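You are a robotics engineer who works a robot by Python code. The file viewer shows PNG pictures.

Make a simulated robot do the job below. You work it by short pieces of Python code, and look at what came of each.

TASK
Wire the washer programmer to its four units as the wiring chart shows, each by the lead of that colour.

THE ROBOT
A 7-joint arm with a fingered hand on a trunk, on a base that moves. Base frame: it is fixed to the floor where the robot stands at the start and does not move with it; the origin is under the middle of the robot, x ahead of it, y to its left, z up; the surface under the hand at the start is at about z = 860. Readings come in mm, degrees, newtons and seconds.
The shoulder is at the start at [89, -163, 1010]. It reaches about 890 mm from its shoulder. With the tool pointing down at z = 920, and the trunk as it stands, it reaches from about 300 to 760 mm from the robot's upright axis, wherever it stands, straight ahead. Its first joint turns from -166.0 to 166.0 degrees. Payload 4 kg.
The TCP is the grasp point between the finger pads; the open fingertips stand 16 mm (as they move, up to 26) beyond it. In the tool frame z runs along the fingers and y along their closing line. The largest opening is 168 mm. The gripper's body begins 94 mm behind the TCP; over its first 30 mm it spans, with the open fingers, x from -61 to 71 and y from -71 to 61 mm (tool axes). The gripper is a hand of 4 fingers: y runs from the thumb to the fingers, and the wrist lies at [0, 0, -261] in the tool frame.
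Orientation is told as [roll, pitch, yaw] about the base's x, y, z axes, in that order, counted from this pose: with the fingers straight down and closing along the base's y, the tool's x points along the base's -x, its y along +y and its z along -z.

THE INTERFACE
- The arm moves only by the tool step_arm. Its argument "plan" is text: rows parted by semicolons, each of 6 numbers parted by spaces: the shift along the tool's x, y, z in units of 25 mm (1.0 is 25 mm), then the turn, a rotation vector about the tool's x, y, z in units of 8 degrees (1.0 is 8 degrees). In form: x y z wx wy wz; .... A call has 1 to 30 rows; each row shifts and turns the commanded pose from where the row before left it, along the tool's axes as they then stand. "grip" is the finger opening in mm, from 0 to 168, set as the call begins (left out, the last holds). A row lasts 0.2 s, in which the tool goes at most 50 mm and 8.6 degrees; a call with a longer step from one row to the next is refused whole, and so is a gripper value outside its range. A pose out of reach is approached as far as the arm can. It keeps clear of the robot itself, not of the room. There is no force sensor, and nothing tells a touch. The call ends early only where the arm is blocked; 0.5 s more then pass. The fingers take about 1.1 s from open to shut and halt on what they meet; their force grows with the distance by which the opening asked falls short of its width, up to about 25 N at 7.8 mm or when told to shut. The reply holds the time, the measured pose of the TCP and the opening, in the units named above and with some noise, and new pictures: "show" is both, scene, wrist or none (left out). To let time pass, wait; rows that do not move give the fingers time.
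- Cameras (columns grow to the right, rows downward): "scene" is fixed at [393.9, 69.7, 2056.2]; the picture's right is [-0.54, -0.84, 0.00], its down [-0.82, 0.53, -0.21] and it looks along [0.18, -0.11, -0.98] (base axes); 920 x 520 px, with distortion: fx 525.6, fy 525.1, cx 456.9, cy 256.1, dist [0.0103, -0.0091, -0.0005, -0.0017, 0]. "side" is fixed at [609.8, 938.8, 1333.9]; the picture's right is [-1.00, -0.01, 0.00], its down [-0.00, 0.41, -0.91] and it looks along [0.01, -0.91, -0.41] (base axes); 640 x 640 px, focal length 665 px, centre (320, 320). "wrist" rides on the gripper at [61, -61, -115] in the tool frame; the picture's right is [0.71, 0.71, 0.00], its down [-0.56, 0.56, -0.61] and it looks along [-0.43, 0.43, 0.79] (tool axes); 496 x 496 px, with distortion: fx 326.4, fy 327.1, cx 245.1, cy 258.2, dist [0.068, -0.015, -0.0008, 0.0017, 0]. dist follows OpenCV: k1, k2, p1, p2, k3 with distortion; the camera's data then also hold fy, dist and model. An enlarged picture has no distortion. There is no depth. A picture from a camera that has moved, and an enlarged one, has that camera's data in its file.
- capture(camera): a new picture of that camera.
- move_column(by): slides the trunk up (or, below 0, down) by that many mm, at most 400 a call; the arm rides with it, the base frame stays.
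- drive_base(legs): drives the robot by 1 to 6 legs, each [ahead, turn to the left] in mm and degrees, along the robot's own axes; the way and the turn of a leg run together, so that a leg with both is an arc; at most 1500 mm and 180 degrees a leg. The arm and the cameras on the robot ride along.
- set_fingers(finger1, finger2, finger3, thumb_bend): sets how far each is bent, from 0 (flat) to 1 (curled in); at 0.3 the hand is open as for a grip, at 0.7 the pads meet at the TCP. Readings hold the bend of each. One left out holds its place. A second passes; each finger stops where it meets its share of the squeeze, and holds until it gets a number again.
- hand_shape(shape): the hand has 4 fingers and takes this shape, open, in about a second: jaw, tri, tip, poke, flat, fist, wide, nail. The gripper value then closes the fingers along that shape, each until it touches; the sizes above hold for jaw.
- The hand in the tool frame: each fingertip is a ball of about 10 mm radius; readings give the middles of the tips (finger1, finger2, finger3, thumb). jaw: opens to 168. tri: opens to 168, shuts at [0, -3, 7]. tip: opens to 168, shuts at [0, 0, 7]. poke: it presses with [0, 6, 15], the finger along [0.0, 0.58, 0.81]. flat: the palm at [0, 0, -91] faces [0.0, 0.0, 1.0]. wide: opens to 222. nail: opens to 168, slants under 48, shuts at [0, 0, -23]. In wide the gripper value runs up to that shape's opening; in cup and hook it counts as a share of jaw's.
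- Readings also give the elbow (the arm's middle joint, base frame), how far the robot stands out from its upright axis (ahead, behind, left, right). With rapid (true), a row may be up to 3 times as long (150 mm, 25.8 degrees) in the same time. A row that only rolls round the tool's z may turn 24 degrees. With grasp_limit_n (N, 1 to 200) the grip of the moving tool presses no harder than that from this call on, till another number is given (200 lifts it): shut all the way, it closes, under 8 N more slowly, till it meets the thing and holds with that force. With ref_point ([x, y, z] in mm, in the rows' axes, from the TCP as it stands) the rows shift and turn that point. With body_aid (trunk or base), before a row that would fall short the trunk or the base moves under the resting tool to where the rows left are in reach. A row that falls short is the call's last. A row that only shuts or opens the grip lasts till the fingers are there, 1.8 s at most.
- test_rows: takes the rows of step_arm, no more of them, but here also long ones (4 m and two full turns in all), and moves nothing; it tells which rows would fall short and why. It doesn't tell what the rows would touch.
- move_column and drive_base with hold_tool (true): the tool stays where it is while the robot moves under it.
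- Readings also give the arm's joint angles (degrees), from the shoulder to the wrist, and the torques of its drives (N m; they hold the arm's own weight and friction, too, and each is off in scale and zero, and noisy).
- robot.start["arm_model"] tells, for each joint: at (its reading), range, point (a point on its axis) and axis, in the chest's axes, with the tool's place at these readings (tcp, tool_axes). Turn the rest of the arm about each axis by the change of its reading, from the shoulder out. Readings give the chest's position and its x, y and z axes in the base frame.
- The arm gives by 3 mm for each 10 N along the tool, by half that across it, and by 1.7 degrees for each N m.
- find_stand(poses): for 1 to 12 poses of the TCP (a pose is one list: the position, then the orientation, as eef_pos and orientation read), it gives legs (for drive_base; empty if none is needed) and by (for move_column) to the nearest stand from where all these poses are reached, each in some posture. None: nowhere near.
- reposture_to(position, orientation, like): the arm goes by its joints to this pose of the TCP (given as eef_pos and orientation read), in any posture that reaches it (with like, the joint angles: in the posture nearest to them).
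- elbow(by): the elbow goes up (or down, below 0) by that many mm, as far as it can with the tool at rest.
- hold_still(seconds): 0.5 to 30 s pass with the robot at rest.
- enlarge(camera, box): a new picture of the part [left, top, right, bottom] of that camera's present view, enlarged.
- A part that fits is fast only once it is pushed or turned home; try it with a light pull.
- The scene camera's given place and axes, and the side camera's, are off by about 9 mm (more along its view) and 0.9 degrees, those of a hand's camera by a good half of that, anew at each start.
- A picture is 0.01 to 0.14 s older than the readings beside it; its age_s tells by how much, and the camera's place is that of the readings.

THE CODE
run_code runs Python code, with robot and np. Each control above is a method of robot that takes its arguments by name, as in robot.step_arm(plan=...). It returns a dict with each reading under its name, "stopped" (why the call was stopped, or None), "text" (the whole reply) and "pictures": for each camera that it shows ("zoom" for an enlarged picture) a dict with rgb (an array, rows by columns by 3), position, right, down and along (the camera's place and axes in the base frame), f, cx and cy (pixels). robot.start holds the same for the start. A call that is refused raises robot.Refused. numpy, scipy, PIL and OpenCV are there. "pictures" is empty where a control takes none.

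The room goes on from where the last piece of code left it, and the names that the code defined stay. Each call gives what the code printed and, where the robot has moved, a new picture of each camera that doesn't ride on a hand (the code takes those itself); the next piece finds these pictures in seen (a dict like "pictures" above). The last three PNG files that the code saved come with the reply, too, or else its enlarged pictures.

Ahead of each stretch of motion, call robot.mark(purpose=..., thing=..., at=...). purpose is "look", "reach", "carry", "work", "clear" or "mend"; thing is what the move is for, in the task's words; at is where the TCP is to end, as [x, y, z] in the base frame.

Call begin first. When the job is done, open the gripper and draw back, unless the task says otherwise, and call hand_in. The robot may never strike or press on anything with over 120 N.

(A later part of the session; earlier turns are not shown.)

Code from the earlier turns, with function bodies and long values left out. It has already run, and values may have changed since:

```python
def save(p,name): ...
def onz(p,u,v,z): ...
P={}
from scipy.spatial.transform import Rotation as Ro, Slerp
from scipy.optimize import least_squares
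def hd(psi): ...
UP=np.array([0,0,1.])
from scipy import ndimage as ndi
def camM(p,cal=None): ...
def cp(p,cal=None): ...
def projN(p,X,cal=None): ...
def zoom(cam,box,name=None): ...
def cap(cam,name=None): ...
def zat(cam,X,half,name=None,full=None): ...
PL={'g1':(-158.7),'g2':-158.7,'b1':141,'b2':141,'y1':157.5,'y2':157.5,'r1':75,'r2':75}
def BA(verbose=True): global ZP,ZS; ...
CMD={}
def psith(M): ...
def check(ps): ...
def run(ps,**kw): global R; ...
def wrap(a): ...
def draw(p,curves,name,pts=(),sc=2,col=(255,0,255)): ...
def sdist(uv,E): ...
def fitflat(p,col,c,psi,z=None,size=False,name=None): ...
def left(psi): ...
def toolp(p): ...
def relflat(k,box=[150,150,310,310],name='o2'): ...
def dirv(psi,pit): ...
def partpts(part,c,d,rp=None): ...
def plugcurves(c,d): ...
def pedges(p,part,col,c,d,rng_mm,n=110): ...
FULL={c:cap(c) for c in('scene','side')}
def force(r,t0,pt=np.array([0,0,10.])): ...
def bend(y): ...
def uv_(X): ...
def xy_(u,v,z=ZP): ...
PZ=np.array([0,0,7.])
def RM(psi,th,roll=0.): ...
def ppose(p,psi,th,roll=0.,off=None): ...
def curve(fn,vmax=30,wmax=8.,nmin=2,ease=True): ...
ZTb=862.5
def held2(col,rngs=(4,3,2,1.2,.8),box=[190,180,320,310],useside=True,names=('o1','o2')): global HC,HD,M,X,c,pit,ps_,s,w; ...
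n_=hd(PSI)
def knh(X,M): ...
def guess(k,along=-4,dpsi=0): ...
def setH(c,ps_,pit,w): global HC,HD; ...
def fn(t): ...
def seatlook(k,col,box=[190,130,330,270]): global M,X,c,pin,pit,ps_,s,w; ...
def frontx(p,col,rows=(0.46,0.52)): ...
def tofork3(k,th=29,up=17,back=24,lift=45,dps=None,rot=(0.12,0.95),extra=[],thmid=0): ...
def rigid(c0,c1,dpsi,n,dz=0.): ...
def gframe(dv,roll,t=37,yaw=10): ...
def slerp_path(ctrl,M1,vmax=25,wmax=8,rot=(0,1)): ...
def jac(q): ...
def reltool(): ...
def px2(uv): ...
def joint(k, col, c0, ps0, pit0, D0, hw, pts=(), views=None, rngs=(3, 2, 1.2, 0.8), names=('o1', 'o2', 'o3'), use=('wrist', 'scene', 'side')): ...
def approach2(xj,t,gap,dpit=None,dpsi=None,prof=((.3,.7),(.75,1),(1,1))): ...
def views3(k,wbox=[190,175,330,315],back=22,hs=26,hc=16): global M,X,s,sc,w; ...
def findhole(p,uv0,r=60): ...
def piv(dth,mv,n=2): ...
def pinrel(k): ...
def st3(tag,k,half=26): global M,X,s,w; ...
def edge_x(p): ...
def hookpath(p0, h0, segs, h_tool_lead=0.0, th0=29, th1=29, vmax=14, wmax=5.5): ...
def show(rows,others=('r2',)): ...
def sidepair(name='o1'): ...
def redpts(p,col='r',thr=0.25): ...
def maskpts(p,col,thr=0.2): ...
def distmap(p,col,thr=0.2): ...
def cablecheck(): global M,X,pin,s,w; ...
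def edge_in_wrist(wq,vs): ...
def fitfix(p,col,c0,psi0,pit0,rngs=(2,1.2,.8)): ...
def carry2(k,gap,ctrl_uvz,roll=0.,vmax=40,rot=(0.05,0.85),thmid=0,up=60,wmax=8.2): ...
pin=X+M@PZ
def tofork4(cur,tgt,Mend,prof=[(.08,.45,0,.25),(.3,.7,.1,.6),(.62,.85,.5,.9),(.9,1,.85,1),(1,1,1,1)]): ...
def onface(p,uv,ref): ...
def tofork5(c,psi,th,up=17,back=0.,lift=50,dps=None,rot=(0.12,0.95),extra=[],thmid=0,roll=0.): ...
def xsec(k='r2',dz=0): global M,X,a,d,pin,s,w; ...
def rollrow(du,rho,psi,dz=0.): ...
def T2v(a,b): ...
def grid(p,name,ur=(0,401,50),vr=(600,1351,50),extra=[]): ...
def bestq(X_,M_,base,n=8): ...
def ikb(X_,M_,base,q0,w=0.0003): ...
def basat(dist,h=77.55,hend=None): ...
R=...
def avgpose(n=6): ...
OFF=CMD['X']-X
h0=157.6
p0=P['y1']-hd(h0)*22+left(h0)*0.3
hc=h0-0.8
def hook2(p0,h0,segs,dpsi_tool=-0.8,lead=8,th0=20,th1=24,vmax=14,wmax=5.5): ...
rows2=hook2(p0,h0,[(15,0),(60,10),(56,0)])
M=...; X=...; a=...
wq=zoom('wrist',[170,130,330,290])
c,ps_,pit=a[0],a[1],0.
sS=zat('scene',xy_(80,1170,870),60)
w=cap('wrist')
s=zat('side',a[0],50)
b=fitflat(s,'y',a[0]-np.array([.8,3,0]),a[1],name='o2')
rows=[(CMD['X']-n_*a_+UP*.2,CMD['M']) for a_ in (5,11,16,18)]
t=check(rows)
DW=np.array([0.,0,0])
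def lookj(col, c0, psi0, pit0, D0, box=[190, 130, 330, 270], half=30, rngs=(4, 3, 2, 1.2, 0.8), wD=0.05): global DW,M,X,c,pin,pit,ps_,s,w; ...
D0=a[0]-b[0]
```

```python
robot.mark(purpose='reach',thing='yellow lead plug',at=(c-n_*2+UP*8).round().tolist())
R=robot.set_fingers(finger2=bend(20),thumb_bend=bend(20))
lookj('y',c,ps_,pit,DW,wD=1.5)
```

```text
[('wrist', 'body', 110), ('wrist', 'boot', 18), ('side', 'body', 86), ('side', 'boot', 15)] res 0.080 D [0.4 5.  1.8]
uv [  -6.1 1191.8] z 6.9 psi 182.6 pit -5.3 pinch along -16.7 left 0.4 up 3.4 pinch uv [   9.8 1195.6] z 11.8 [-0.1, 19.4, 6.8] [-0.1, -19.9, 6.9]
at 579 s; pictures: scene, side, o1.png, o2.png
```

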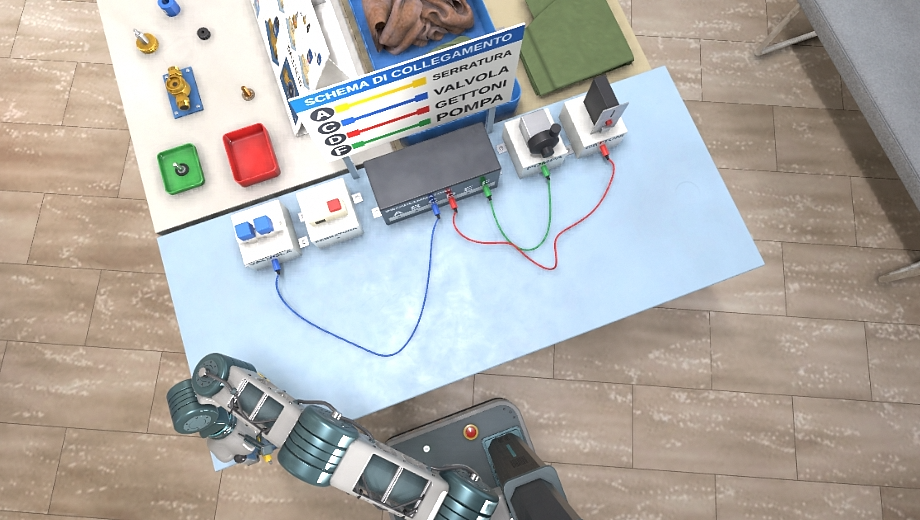

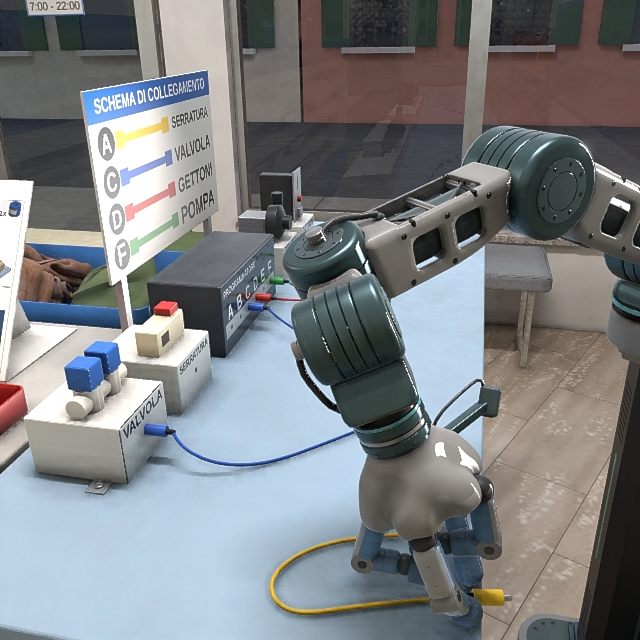

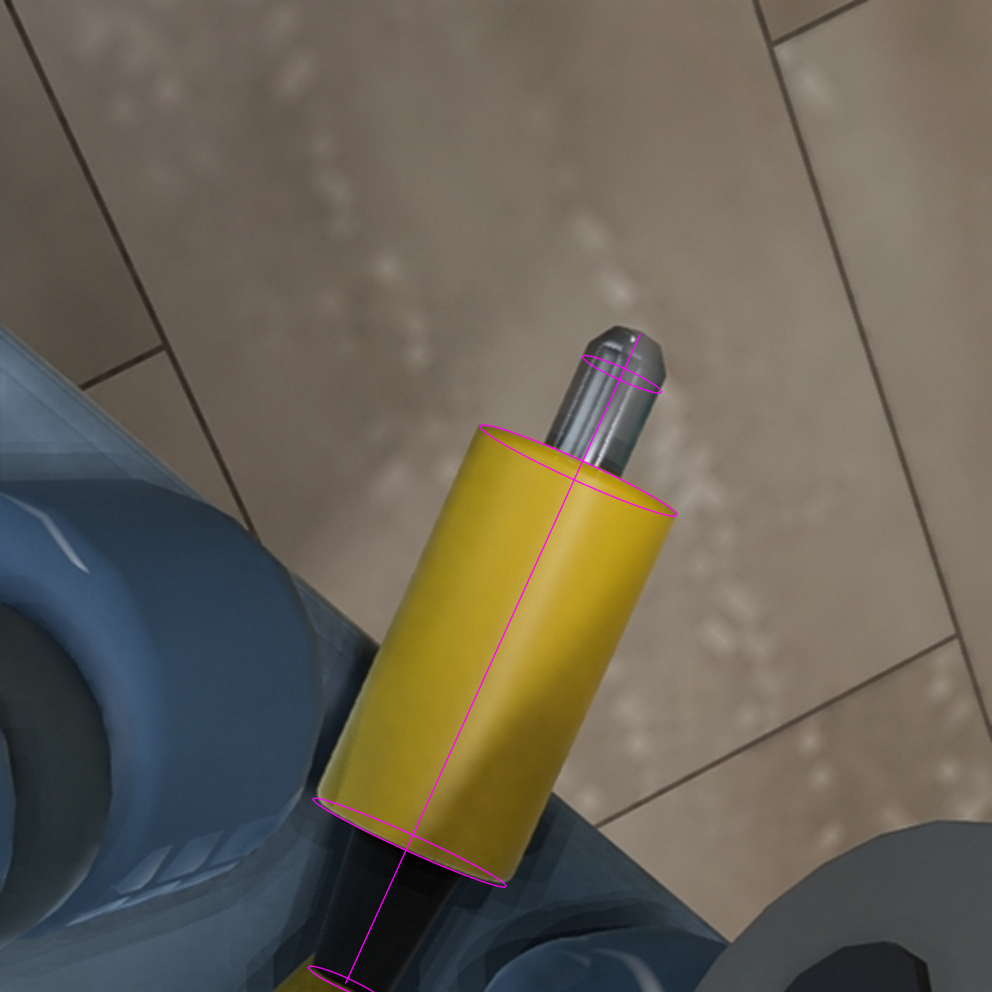

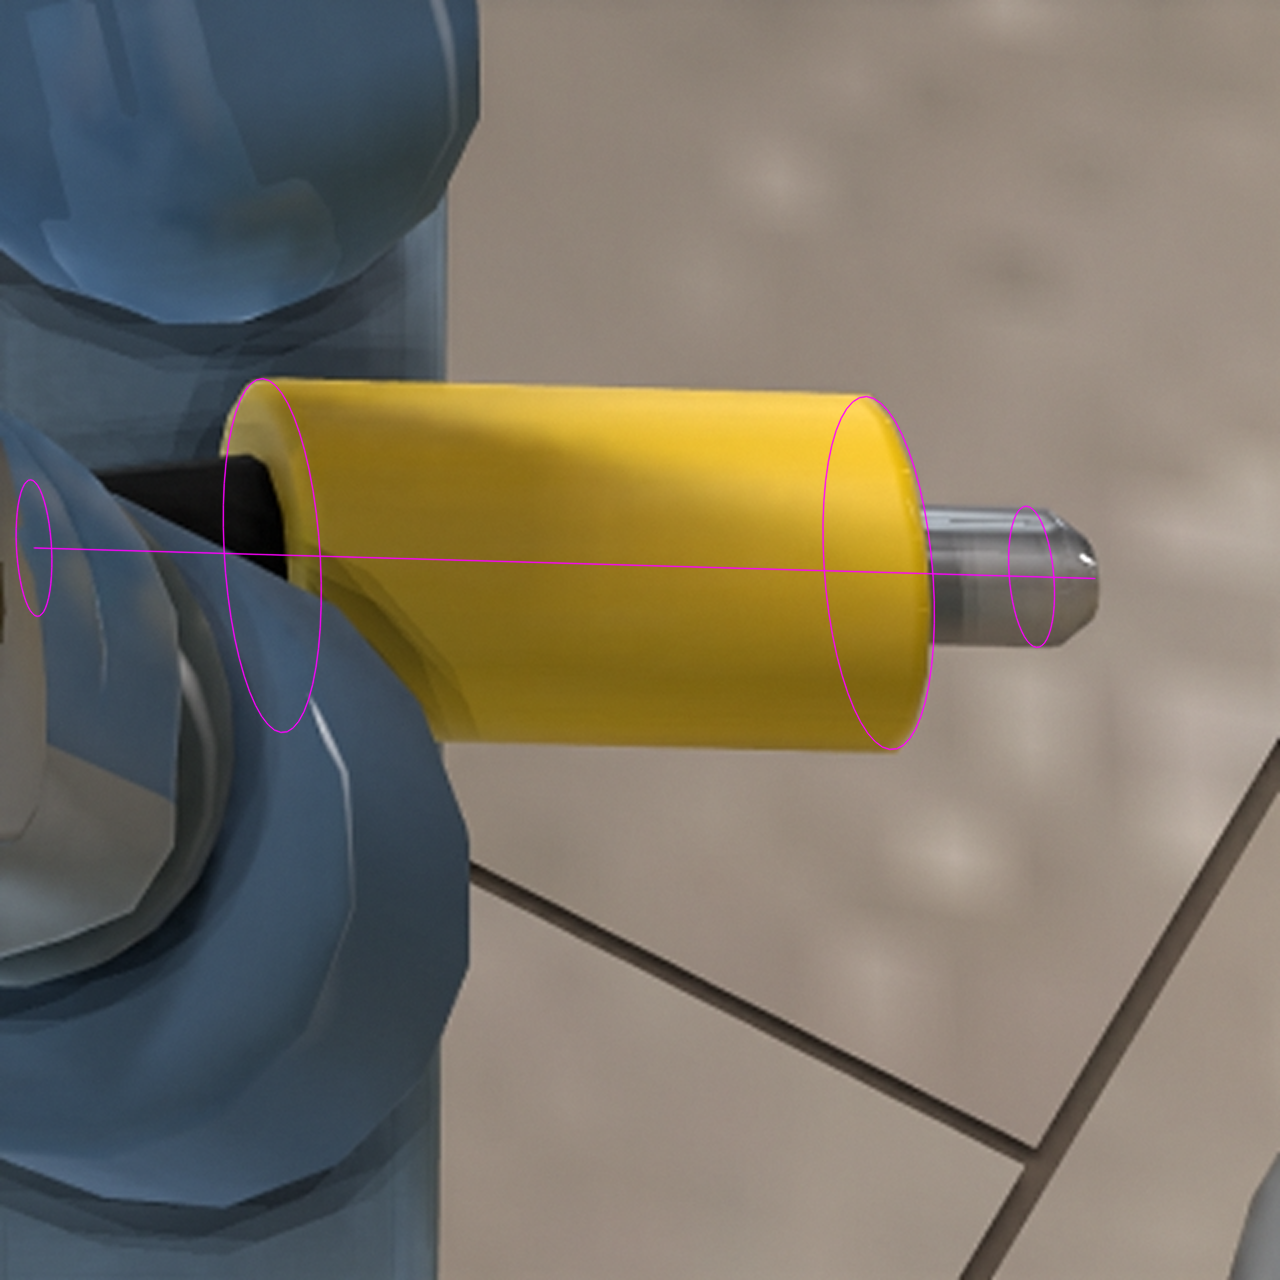

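```python
zt=pin[2]-12.5   # table level in the wrist frame
o_=camM(w)[1]; c1=o_+(c-o_)*((zt+6.3-o_[2])/(c[2]-o_[2]))
c,ps_=fitfix(w,'y',c1,ps_,-5.3); pit=-5.3
wq=zoom('wrist',[170,130,330,290])
def edge_u(wq,vs,z):
    out=[]; im=ndi.gaussian_filter(wq['rgb'].astype(float),(1,1,0)); sig=(im[...,2]-im[...,0])/(im.sum(2)+10)
    for v in vs:
        us=np.arange(-6,6,.05); val=ndi.map_coordinates(sig,projN(wq,np.array([xy_(u,v,z) for u in us]))[:,::-1].T,order=1)
        mid=(val[:20].mean()+val[-20:].mean())/2; out.append(round(float(us[np.argmax(val>mid)]),2))
    return out
ue=edge_u(wq,[1155,1160,1165],zt); print('edge',ue); ue=np.mean(ue)
OFF=CMD['X']-X; dv=dirv(ps_,pit); d=pin-c; print('pinch along %.1f left %.1f'%(d@dv,d@left(ps_)),'centre rel edge',uv_(c)[0]-ue,OFF)
dps=psith(M)[0]-psith(CMD['M'])[0]
def clear(X_,M_,ys):
    o=[]
    for y in ys:
        t_=X_-OFF+M_@np.array([0,y,7]); u_=uv_(t_)[0]-ue; h_=t_[2]-zt; r_=t_-c; 
        o.append((round(float(np.hypot(min(u_,0),max(h_,0))),1),round(float(np.linalg.norm(r_-np.clip(r_@dv,-12.8,12.8)*dv)),1)))
    return o
rows=[]
for al,z_,psi_,ro in [(-14.5,13.6,175,0),(-10,13.8,181.5,1),(-4.5,12.6,182.6,5),(0,10.3,182.6,11),(3.2,8,182.6,16),(4.4,6.8,182.6,17)]:
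    p_=c+dv*al; p_[2]=zt+z_; rows.append(ppose(p_,psi_-dps,24,ro)); print(al,clear(*rows[-1],(-19.9,19.4)),round(knh(rows[-1][0]-OFF,rows[-1][1])[2]-zt,1))
print('squeezed',clear(*rows[-1],(-14,14)),'axis z',(c+dv*4.4)[2]-zt); print(check(rows))
```

```text
fitfix [474.29 504.   868.11] [  -6.14 1192.35] 182.60912713145004 0.10459802219147603
edge [-1.95, -1.95, -1.8]
pinch along -16.7 left 1.0 centre rel edge -4.2354397918463 [-1.38 -3.48  2.91]
-14.5 [(13.6, 20.6), (13.6, 20.6)] 24.4
-10 [(14.1, 21.1), (13.5, 20.3)] 24.6
-4.5 [(14.3, 21.2), (11.9, 19.8)] 23.4
0 [(14.1, 21.0), (11.1, 19.0)] 20.8
3.2 [(13.7, 20.5), (12.2, 18.9)] 18.0
4.4 [(13.2, 20.2), (13.1, 19.2)] 16.7
squeezed [(12.1, 14.3), (12.1, 13.8)] axis z 5.893569415235106
every row is in reach
fingertips at the last pose, as now bent (base frame): [[514.0, 519.0, 910.0], [467.0, 523.0, 861.0], [502.0, 511.0, 885.0], [469.0, 485.0, 873.0]]
at 579 s; pictures: scene, side, 1872_zoom.png
```

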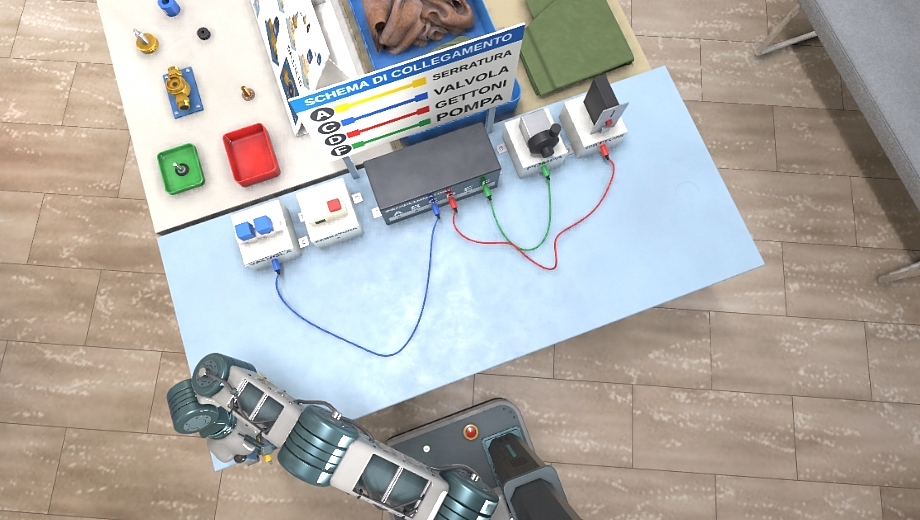

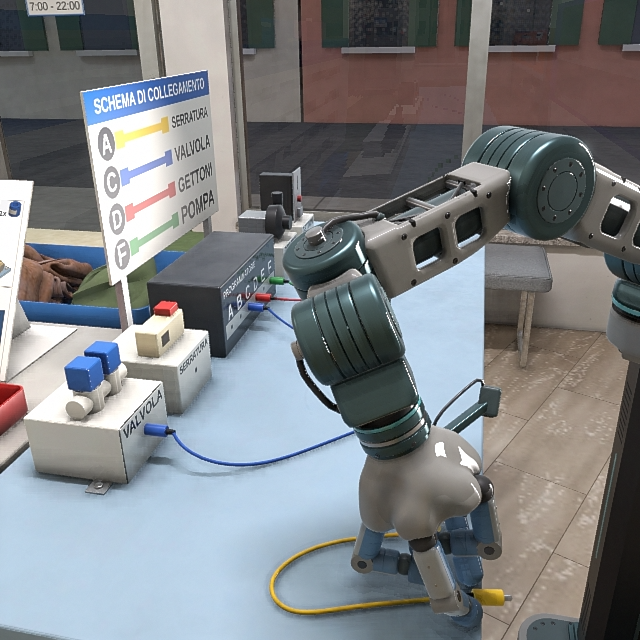

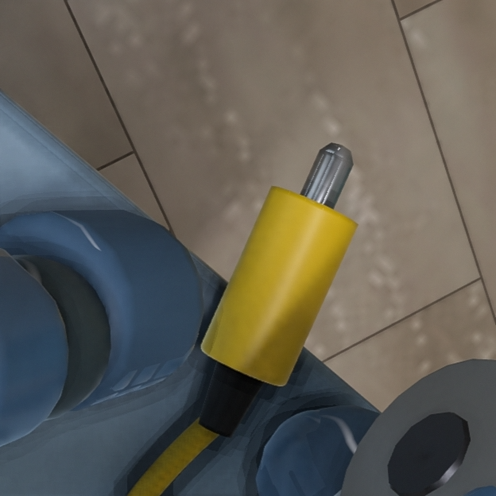

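```python
rows=[]
for al,z_,psi_,ro in [(-14.5,13.8,175,0),(-10,14.3,181.5,1),(-4.5,14,182.6,5),(0.5,12,182.6,10.5),(3.6,8.8,182.6,15.5),(4.7,7.0,182.6,17)]:
    p_=c+dv*al; p_[2]=zt+z_; rows.append(ppose(p_,psi_-dps,24,ro)); print(al,clear(*rows[-1],(-19.9,19.4)))
TQb=np.array(R['joint torques']); cT=c.copy()
run(rows); print(force(R,TQb))
lookj('y',c,ps_,pit,np.array([.6,5.3,-.7]),box=[190,170,330,310],wD=1.5)
print('wrist-only'); c2,p2_=fitfix(w,'y',cT,ps_,-5.3); d=pin-c2; dv=dirv(p2_,-5.3); nz=M[:,1]
print('along %.1f'%(d@dv),'across closing line %.1f'%(d@np.cross(dv,-M[:,1])),'along closing line %.1f'%(d@-M[:,1]))
```

```text
-14.5 [(13.8, 20.7), (13.8, 20.7)]
-10 [(14.6, 21.2), (14.0, 20.5)]
-4.5 [(15.7, 21.8), (13.2, 20.1)]
0.5 [(15.6, 21.7), (12.7, 19.2)]
3.6 [(14.4, 20.8), (12.8, 18.8)]
4.7 [(13.4, 20.3), (13.4, 19.1)]
t 580.8 pos [470.0, 503.9, 873.6] err [-1.02, 1.63, -4.24] [0.38, 0.07, 0.34] q [101.5, -61.5, 59.3, 60.3, -62.3, 88.6, 10.7] stopped None
[ 0.1  1.8 -0.8]
[('wrist', 'body', 110), ('wrist', 'boot', 19), ('side', 'body', 45), ('side', 'boot', 0)] res 0.067 D [0.2 5.3 0.7]
uv [  -6.3 1193. ] z 6.7 psi 182.8 pit -5.0 pinch along 5.6 left 0.5 up -0.1 pinch uv [ -11.6 1191. ] z 6.1 [-0.3, 20.2, 7.1] [-0.1, -19.9, 6.9]
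wrist-only
fitfix [474.38 504.85 868.11] [  -6.24 1193.21] 182.7326588324688 0.08352779445854852
along 5.7 across closing line 0.8 along closing line 0.9
at 581 s; pictures: scene, side, o1.png, o2.png
```

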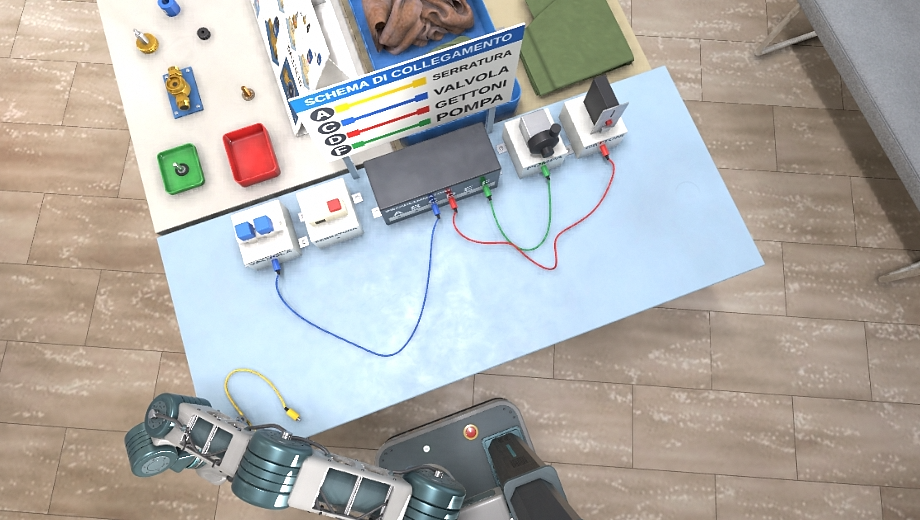

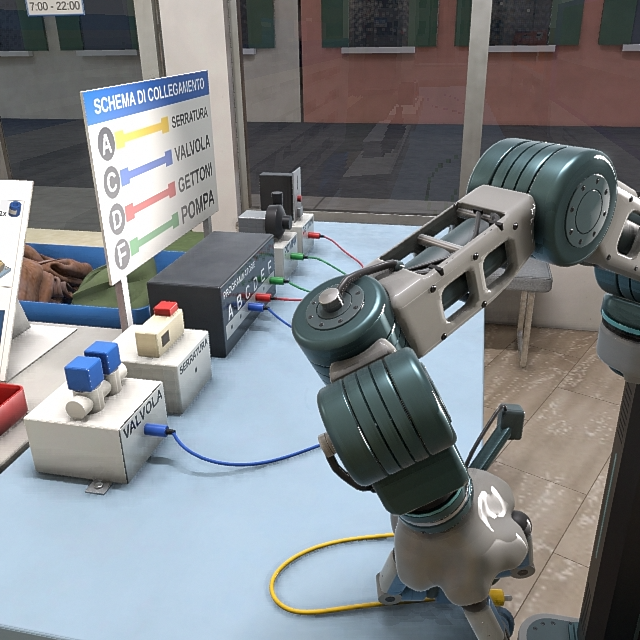

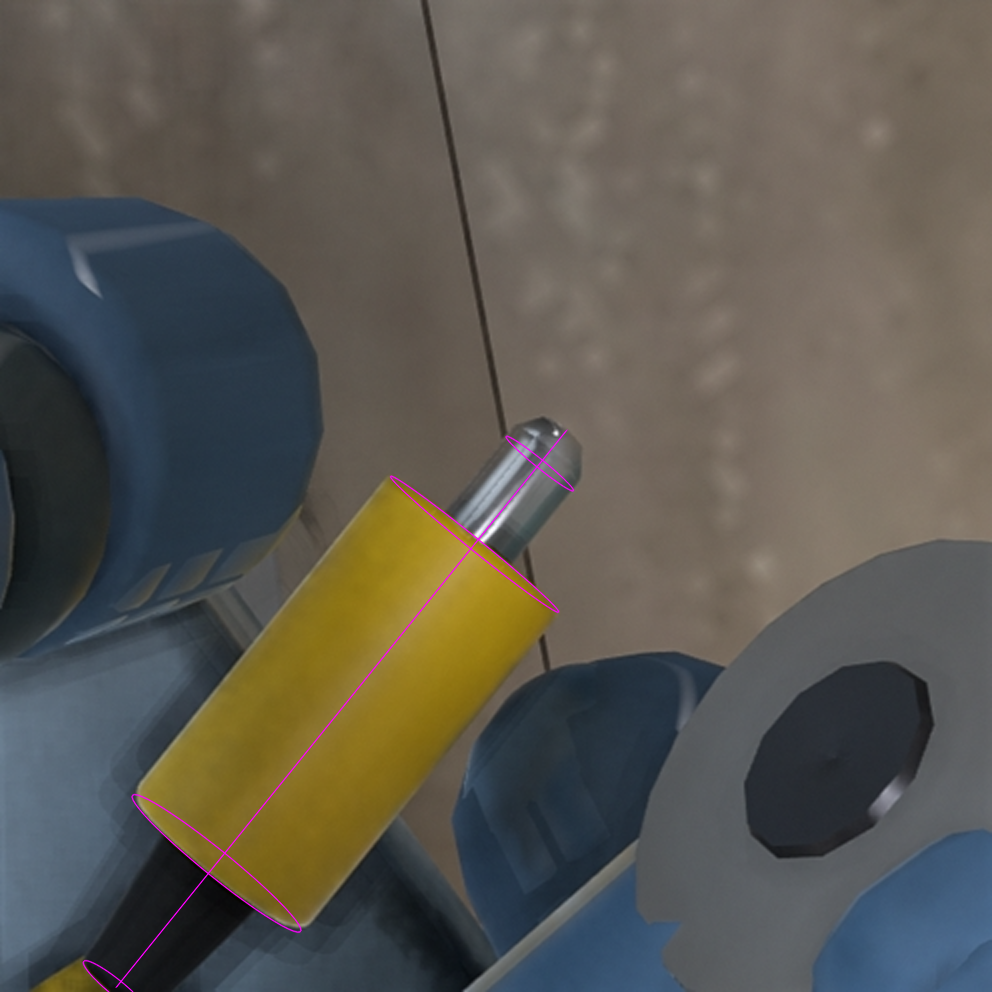

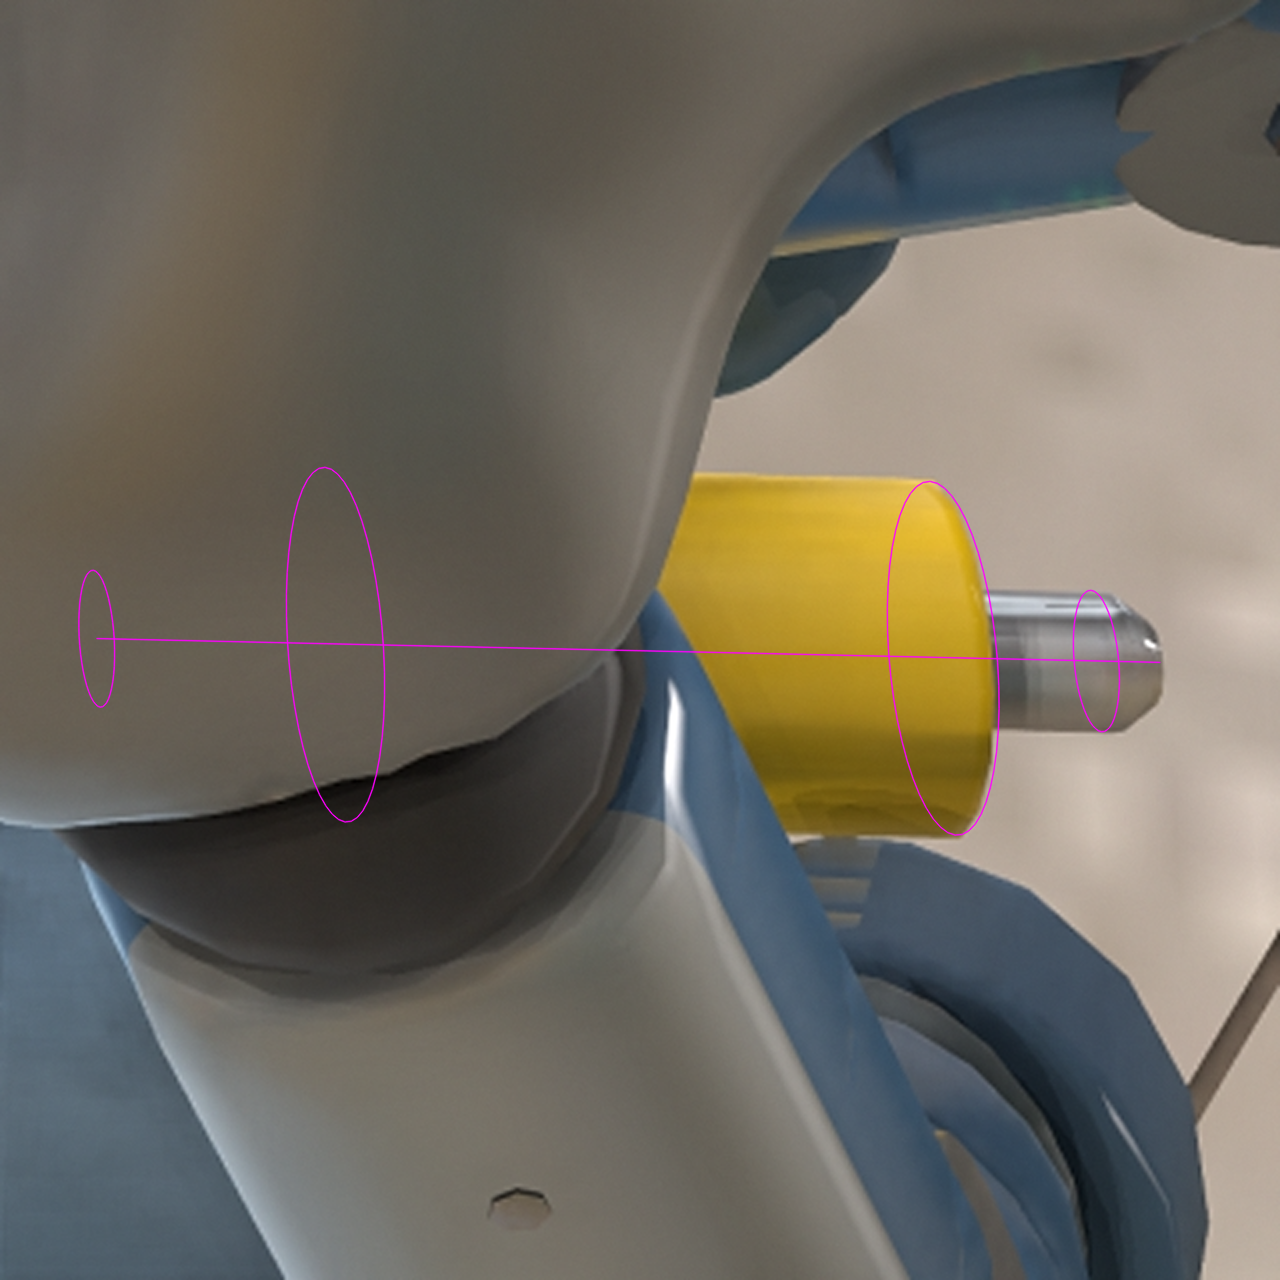

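```python
run([(CMD['X']-dv*1.0+UP*.1,CMD['M'])]); print(force(R,TQb))
R=robot.set_fingers(finger2=0.72,thumb_bend=0.698)
w=zoom('wrist',[190,170,330,310]); X,M=toolp(w); pin=X+M@PZ; print(R['fingertips'],force(R,TQb))
c2,p2_=fitfix(w,'y',c2,p2_,-5.3); d=pin-c2; dv=dirv(p2_,-5.3)
print('along %.1f'%(d@dv),'across closing line %.1f'%(d@np.cross(dv,-M[:,1])),'along closing line %.1f'%(d@-M[:,1]))
draw(w,plugcurves(c2,dv),'o1'); s=zat('side',c2,40); save(s,'o2.png')
```

```text
t 581.2 pos [471.6, 505.9, 874.7] err [-0.42, 3.59, -3.33] [0.47, 0.07, 0.5] q [101.3, -61.3, 59.3, 60.2, -62.3, 88.6, 10.6] stopped None
[-0.6  1.8  0.1]
[[-24.2, 0.0, -52.8], [-0.4, 17.9, 10.5], [-24.1, -0.3, -24.7], [0.7, -9.9, 5.6]] [0.2 1.7 0.7]
fitfix [473.43 507.35 868.11] [  -7.7  1195.44] 190.94803130231338 0.12262833330200125
along 5.0 across closing line 0.9 along closing line 4.2
at 583 s; pictures: scene, side, o1.png, o2.png
```

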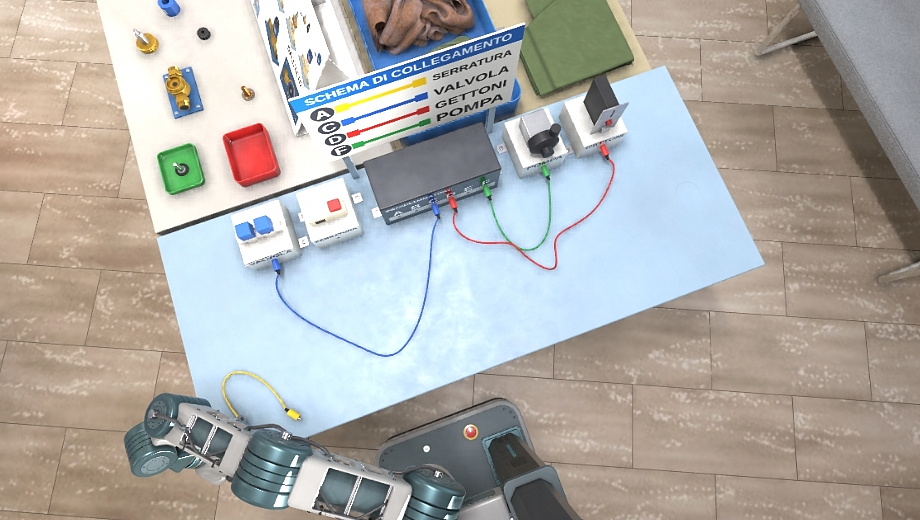

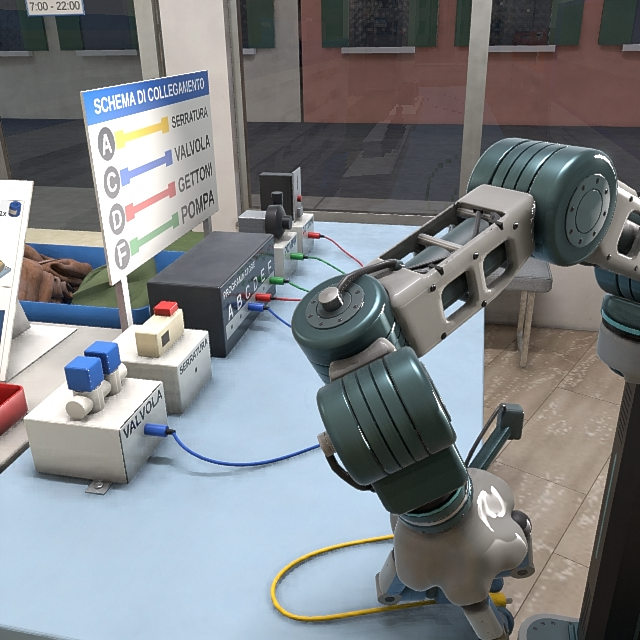

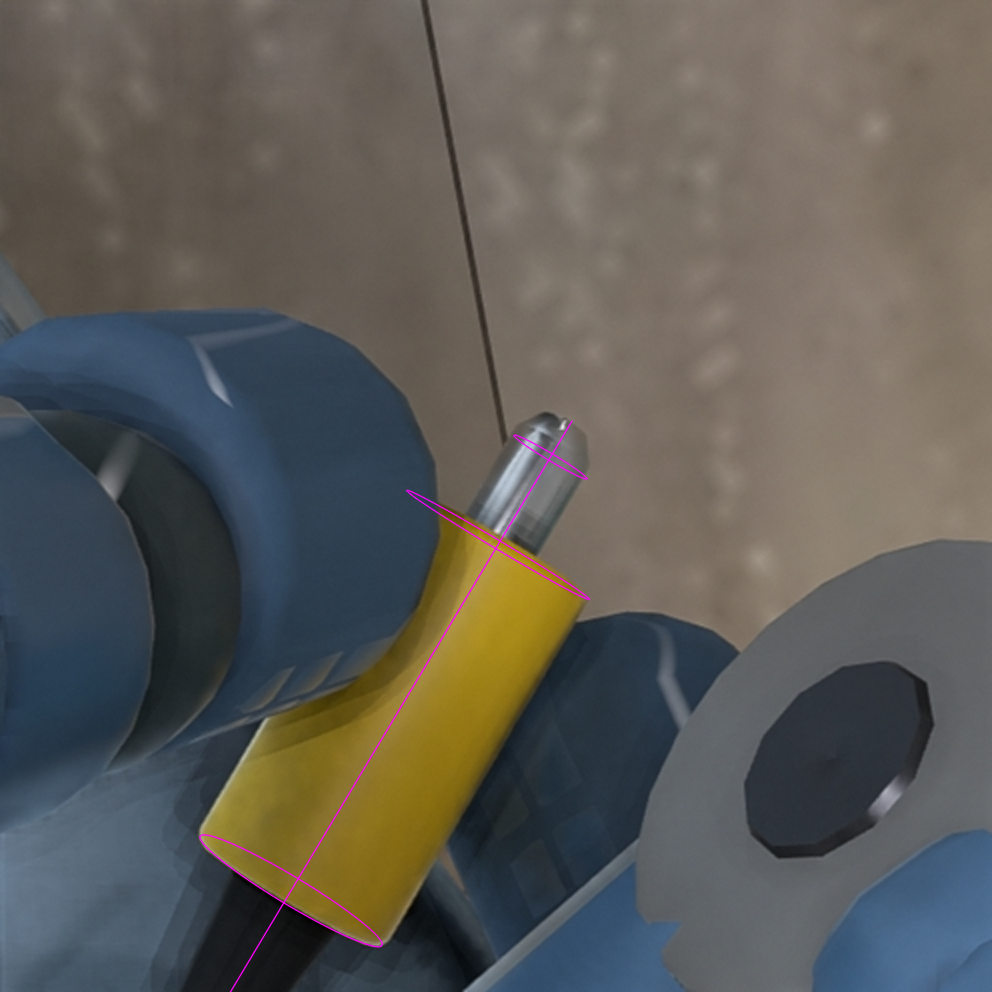

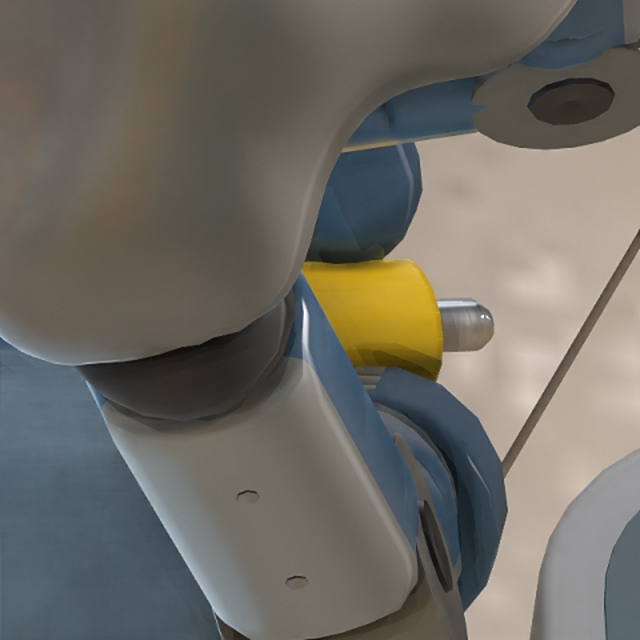

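```python
robot.mark(purpose='carry',thing='yellow lead plug to programmer socket A',at=(P['A']-n_*40).round().tolist())
setH(c2,p2_,-5.3,w)
Mn=RM(178,23,11); pc=CMD['X']+CMD['M']@PZ
rows=slerp_path([pc+UP*18,pc+UP*32+n_*6],Mn,vmax=12,rot=(0.3,1)); print(check(rows).split('\n')[0])
run(rows)
held2('y',useside=False,names=('o1',))
sS=zat('scene',xy_(100,1120,870),70); grid(sS,'o2')
a=fitflat(zat('scene',onz(cp(FULL['scene']),293,414,ZP),16),'y',onz(cp(FULL['scene']),293,414,ZP),205); print(uv_(a[0]),a[1:])
```

```text
HC [-4.33  4.17  5.44] HD [ 0.85 -0.12  0.52] yaw rel 6.8 tilt rel 31.5
every row is in reach
t 583.9 pos [477.1, 502.5, 906.7] err [-0.77, 2.3, -3.54] [0.3, 0.01, 0.31] q [103.0, -59.5, 52.2, 65.0, -64.3, 84.5, 10.7] stopped None
edges [('wrist', 'body', 84), ('wrist', 'boot', 21)] med res 0.083 rp 6.61
HC [-4.26  4.23  3.87] HD [ 0.79 -0.06  0.61] grip behind centre -5.8 depth -1.0 lat -1.3 yaw rel 3.6 tilt rel 37.3 c [482.39 505.25 901.1 ] psi -175.2 pit -13.3
[  54.32 1108.94] (np.float64(209.32421118993798), array([ 6.75, 25.6 ]), 85, 0.03192002601051388)
at 584 s; pictures: scene, side, o1.png, o2.png
```

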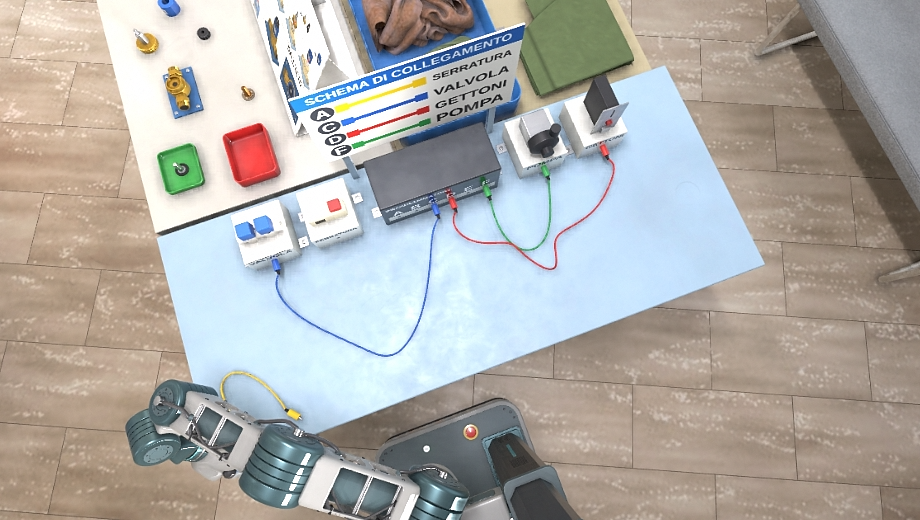

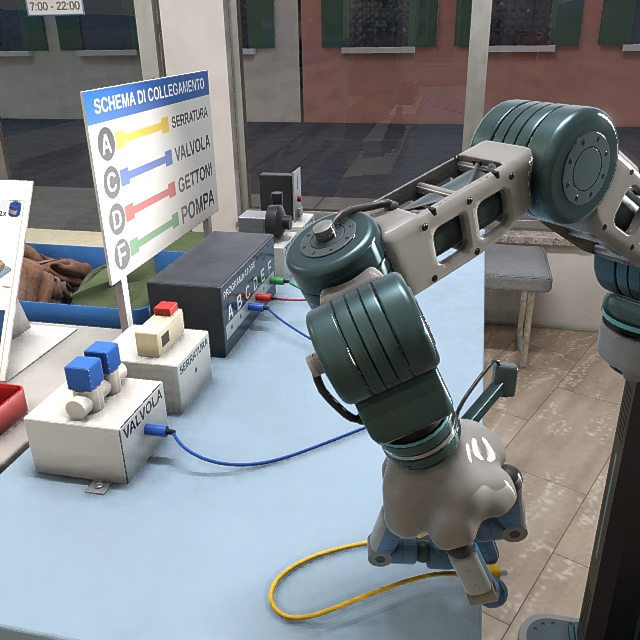

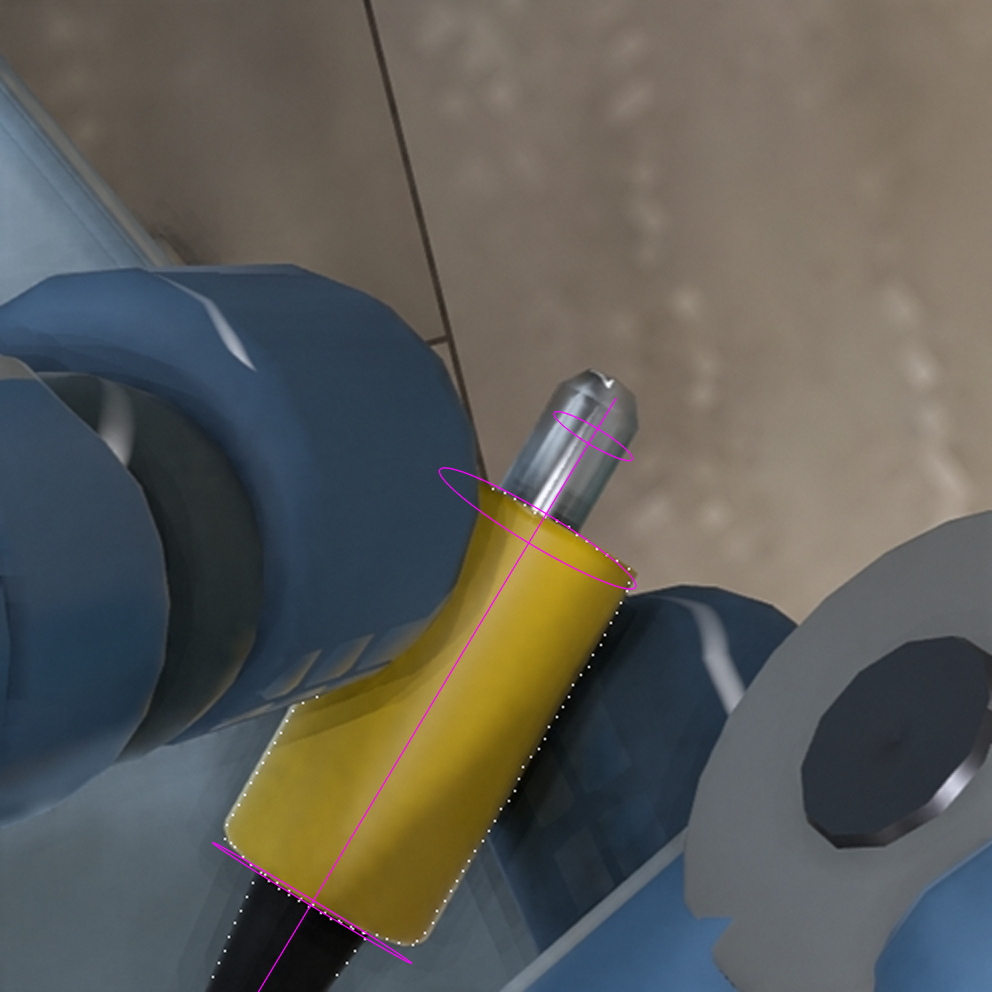

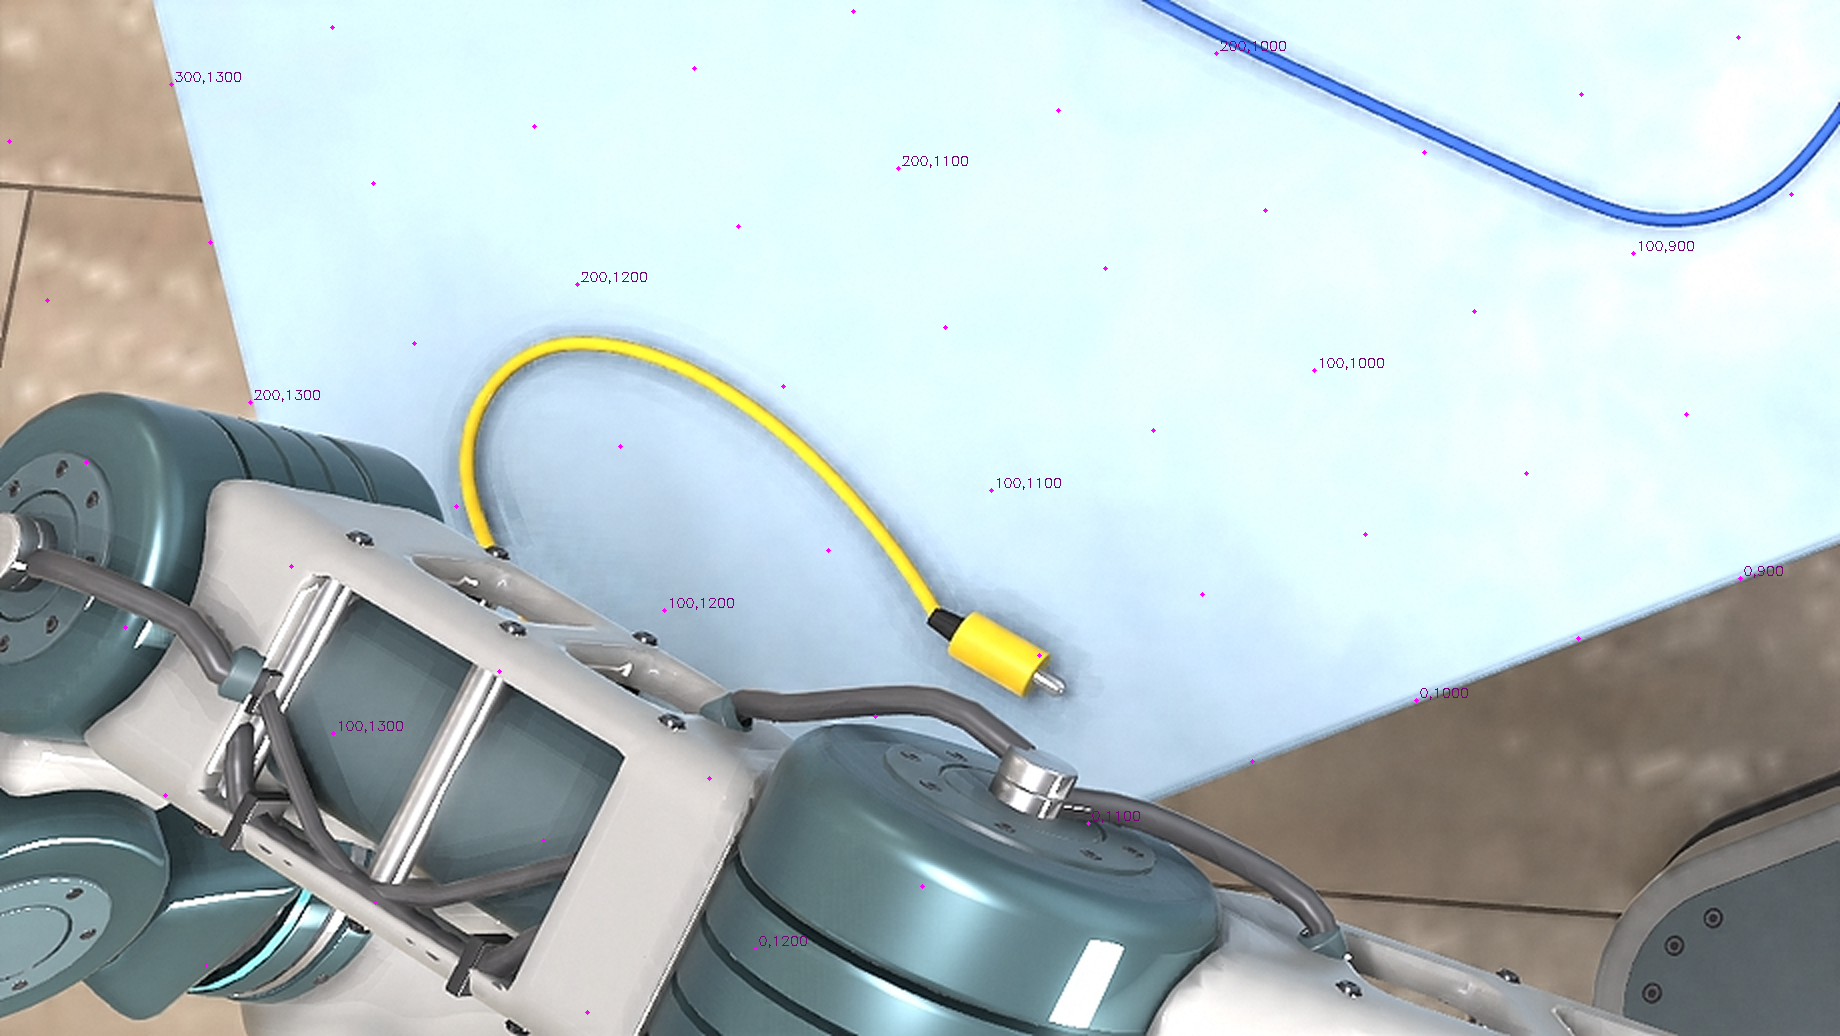

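```python
HC=np.array([-4.33,4.17,5.2]); HD=np.array([0.85,-0.115,0.51]); HD/=np.linalg.norm(HD)
from scipy.interpolate import PchipInterpolator,CubicSpline
def thru(way,vmax=40,wmax=8.2):
    # way: (u,v,z,psi,th,roll) of the pinch; starts at the commanded pose
    pc=CMD['X']+CMD['M']@PZ-OFF; M0=CMD['M']; g=least_squares(lambda a:Ro.from_matrix(RM(*a).T@M0).as_rotvec(),[*psith(M0),0]).x
    g[0]=way[0][3]+wrap(g[0]-way[0][3])
    Wp=np.array([[*uv_(pc),pc[2]-ZTb,*g]]+[list(x) for x in way],float)
    s=np.r_[0,np.cumsum(np.maximum(np.linalg.norm(np.diff(Wp[:,:3],axis=0),axis=1),np.abs(np.diff(Wp[:,3]))*2))]; f=PchipInterpolator(s/s[-1],Wp)
    def fn(t): a=f(t); return ppose(xy_(a[0],a[1],ZTb+a[2]),a[3],a[4],a[5])
    return curve(fn,vmax=vmax,wmax=wmax)
X,M=toolp(cap('wrist')); OFF=CMD['X']-X
for way in ([(25,1185,90,150,18,4),(70,1130,160,95,18,0),(110,1020,220,35,26,0),(125,880,255,-5,33,0),(120,660,260,-12,33,0)],
            [(20,1185,80,150,15,4),(70,1130,140,95,15,0),(110,1020,200,35,28,0),(125,880,240,-5,38,0),(120,660,250,-12,40,0)]):
    ps=thru(way); print(len(ps),check(ps).split('\n')[0])
```

```text
30 every row is in reach
30 every row is in reach
at 584 s; pictures: scene, side
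```

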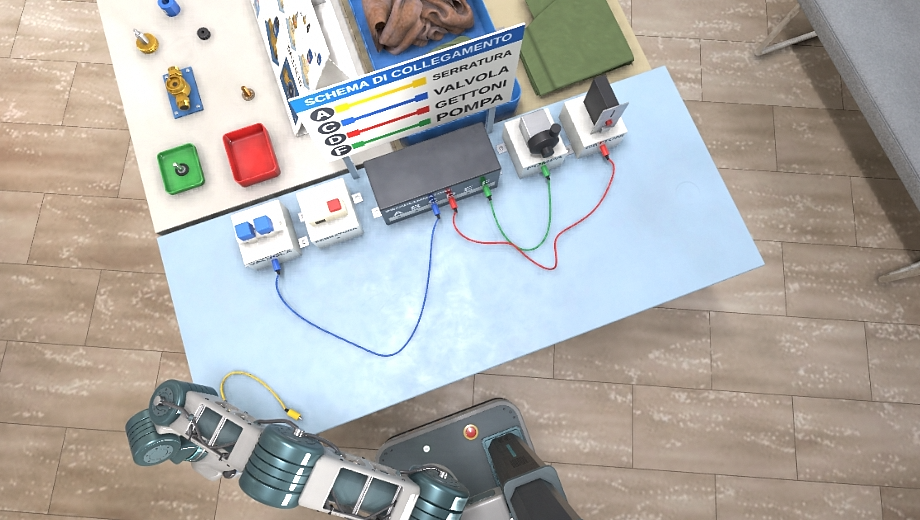

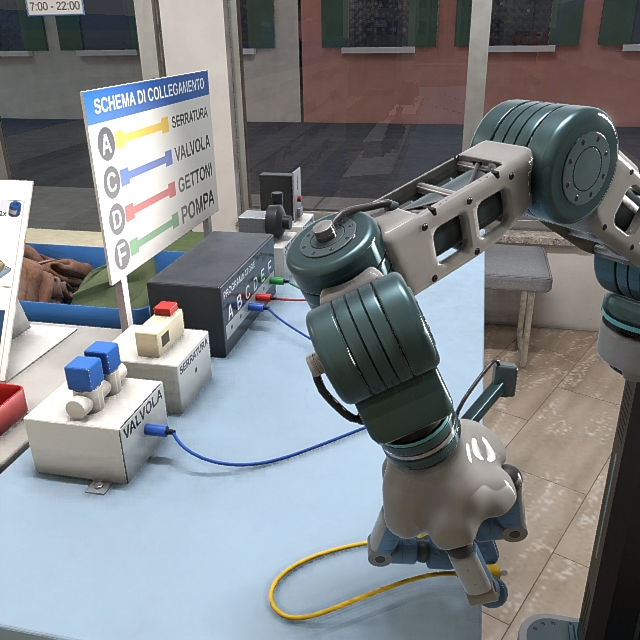

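```python
ps=thru([(25,1185,90,150,18,4),(70,1130,160,95,18,0),(108,1020,220,35,26,0),(118,900,250,-3,33,0),(118,800,255,-12,33,0)])
t=check(ps); print(len(ps),t.split('\n')[0])
if t.startswith('every'):
    run(ps); print(R['fingertips'][1::2])
    sS=zat('scene',xy_(120,900,870),110); grid(sS,'o2'); w=zoom('wrist',[190,180,320,310]); X,M=toolp(w); draw(w,plugcurves(X+M@HC,M@HD),'o1')
```

```text
26 every row is in reach
t 587.8 pos [540.8, 392.0, 1049.1] err [35.72, 299.11, -77.6] [-7.96, 12.72, 86.81] q [125.0, -62.7, 8.3, 99.5, -32.8, 57.9, 59.8] stopped stopped in row 15: the arm was blocked (arm near the robot's body); the commanded pose is now the measured one
clock: 587.8
eef_pos: [540.8, 392.0, 1049.1]
orientation: [0.1, 19.4, -104.7]
finger_gap: 49.0
shape: fingers
bend: [1.0, 0.65, 0.71, 0.69]
fingertips: [[-24.2, 0.0, -52.8], [-0.5, 19.2, 10.5], [-24.1, -0.3, -24.7], [0.0, -9.1, 6.2]]
joint angles: [125.0, -62.7, 8.3, 99.5, -32.8, 57.9, 59.8]
joint torques: [-0.14, 0.25, -9.56, -5.36, -0.5, -0.5, 0.05]
elbow: [266.3, 201.6, 1346.3]
joints allow a turn about the tool's z of: [110.0, 0.0]
trunk travel left (down, up): [-574.0, 16.0]
robot x, y, heading: [72.5, 243.9, 77.2]
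stands out: [282.0, 262.0, 267.0, 491.0]
chest position: [70.9, 244.0, 1090.9]
chest axes: [[0.2186, 0.9758, 0.0007], [-0.9758, 0.2186, -0.0004], [-0.0006, -0.0006, 1.0]]
stopped in row 15: the arm was blocked (arm near the robot's body); the commanded pose is now the measured one
[[-0.5, 19.2, 10.5], [0.0, -9.1, 6.2]]
at 588 s; pictures: scene, side, o2.png, o1.png
```

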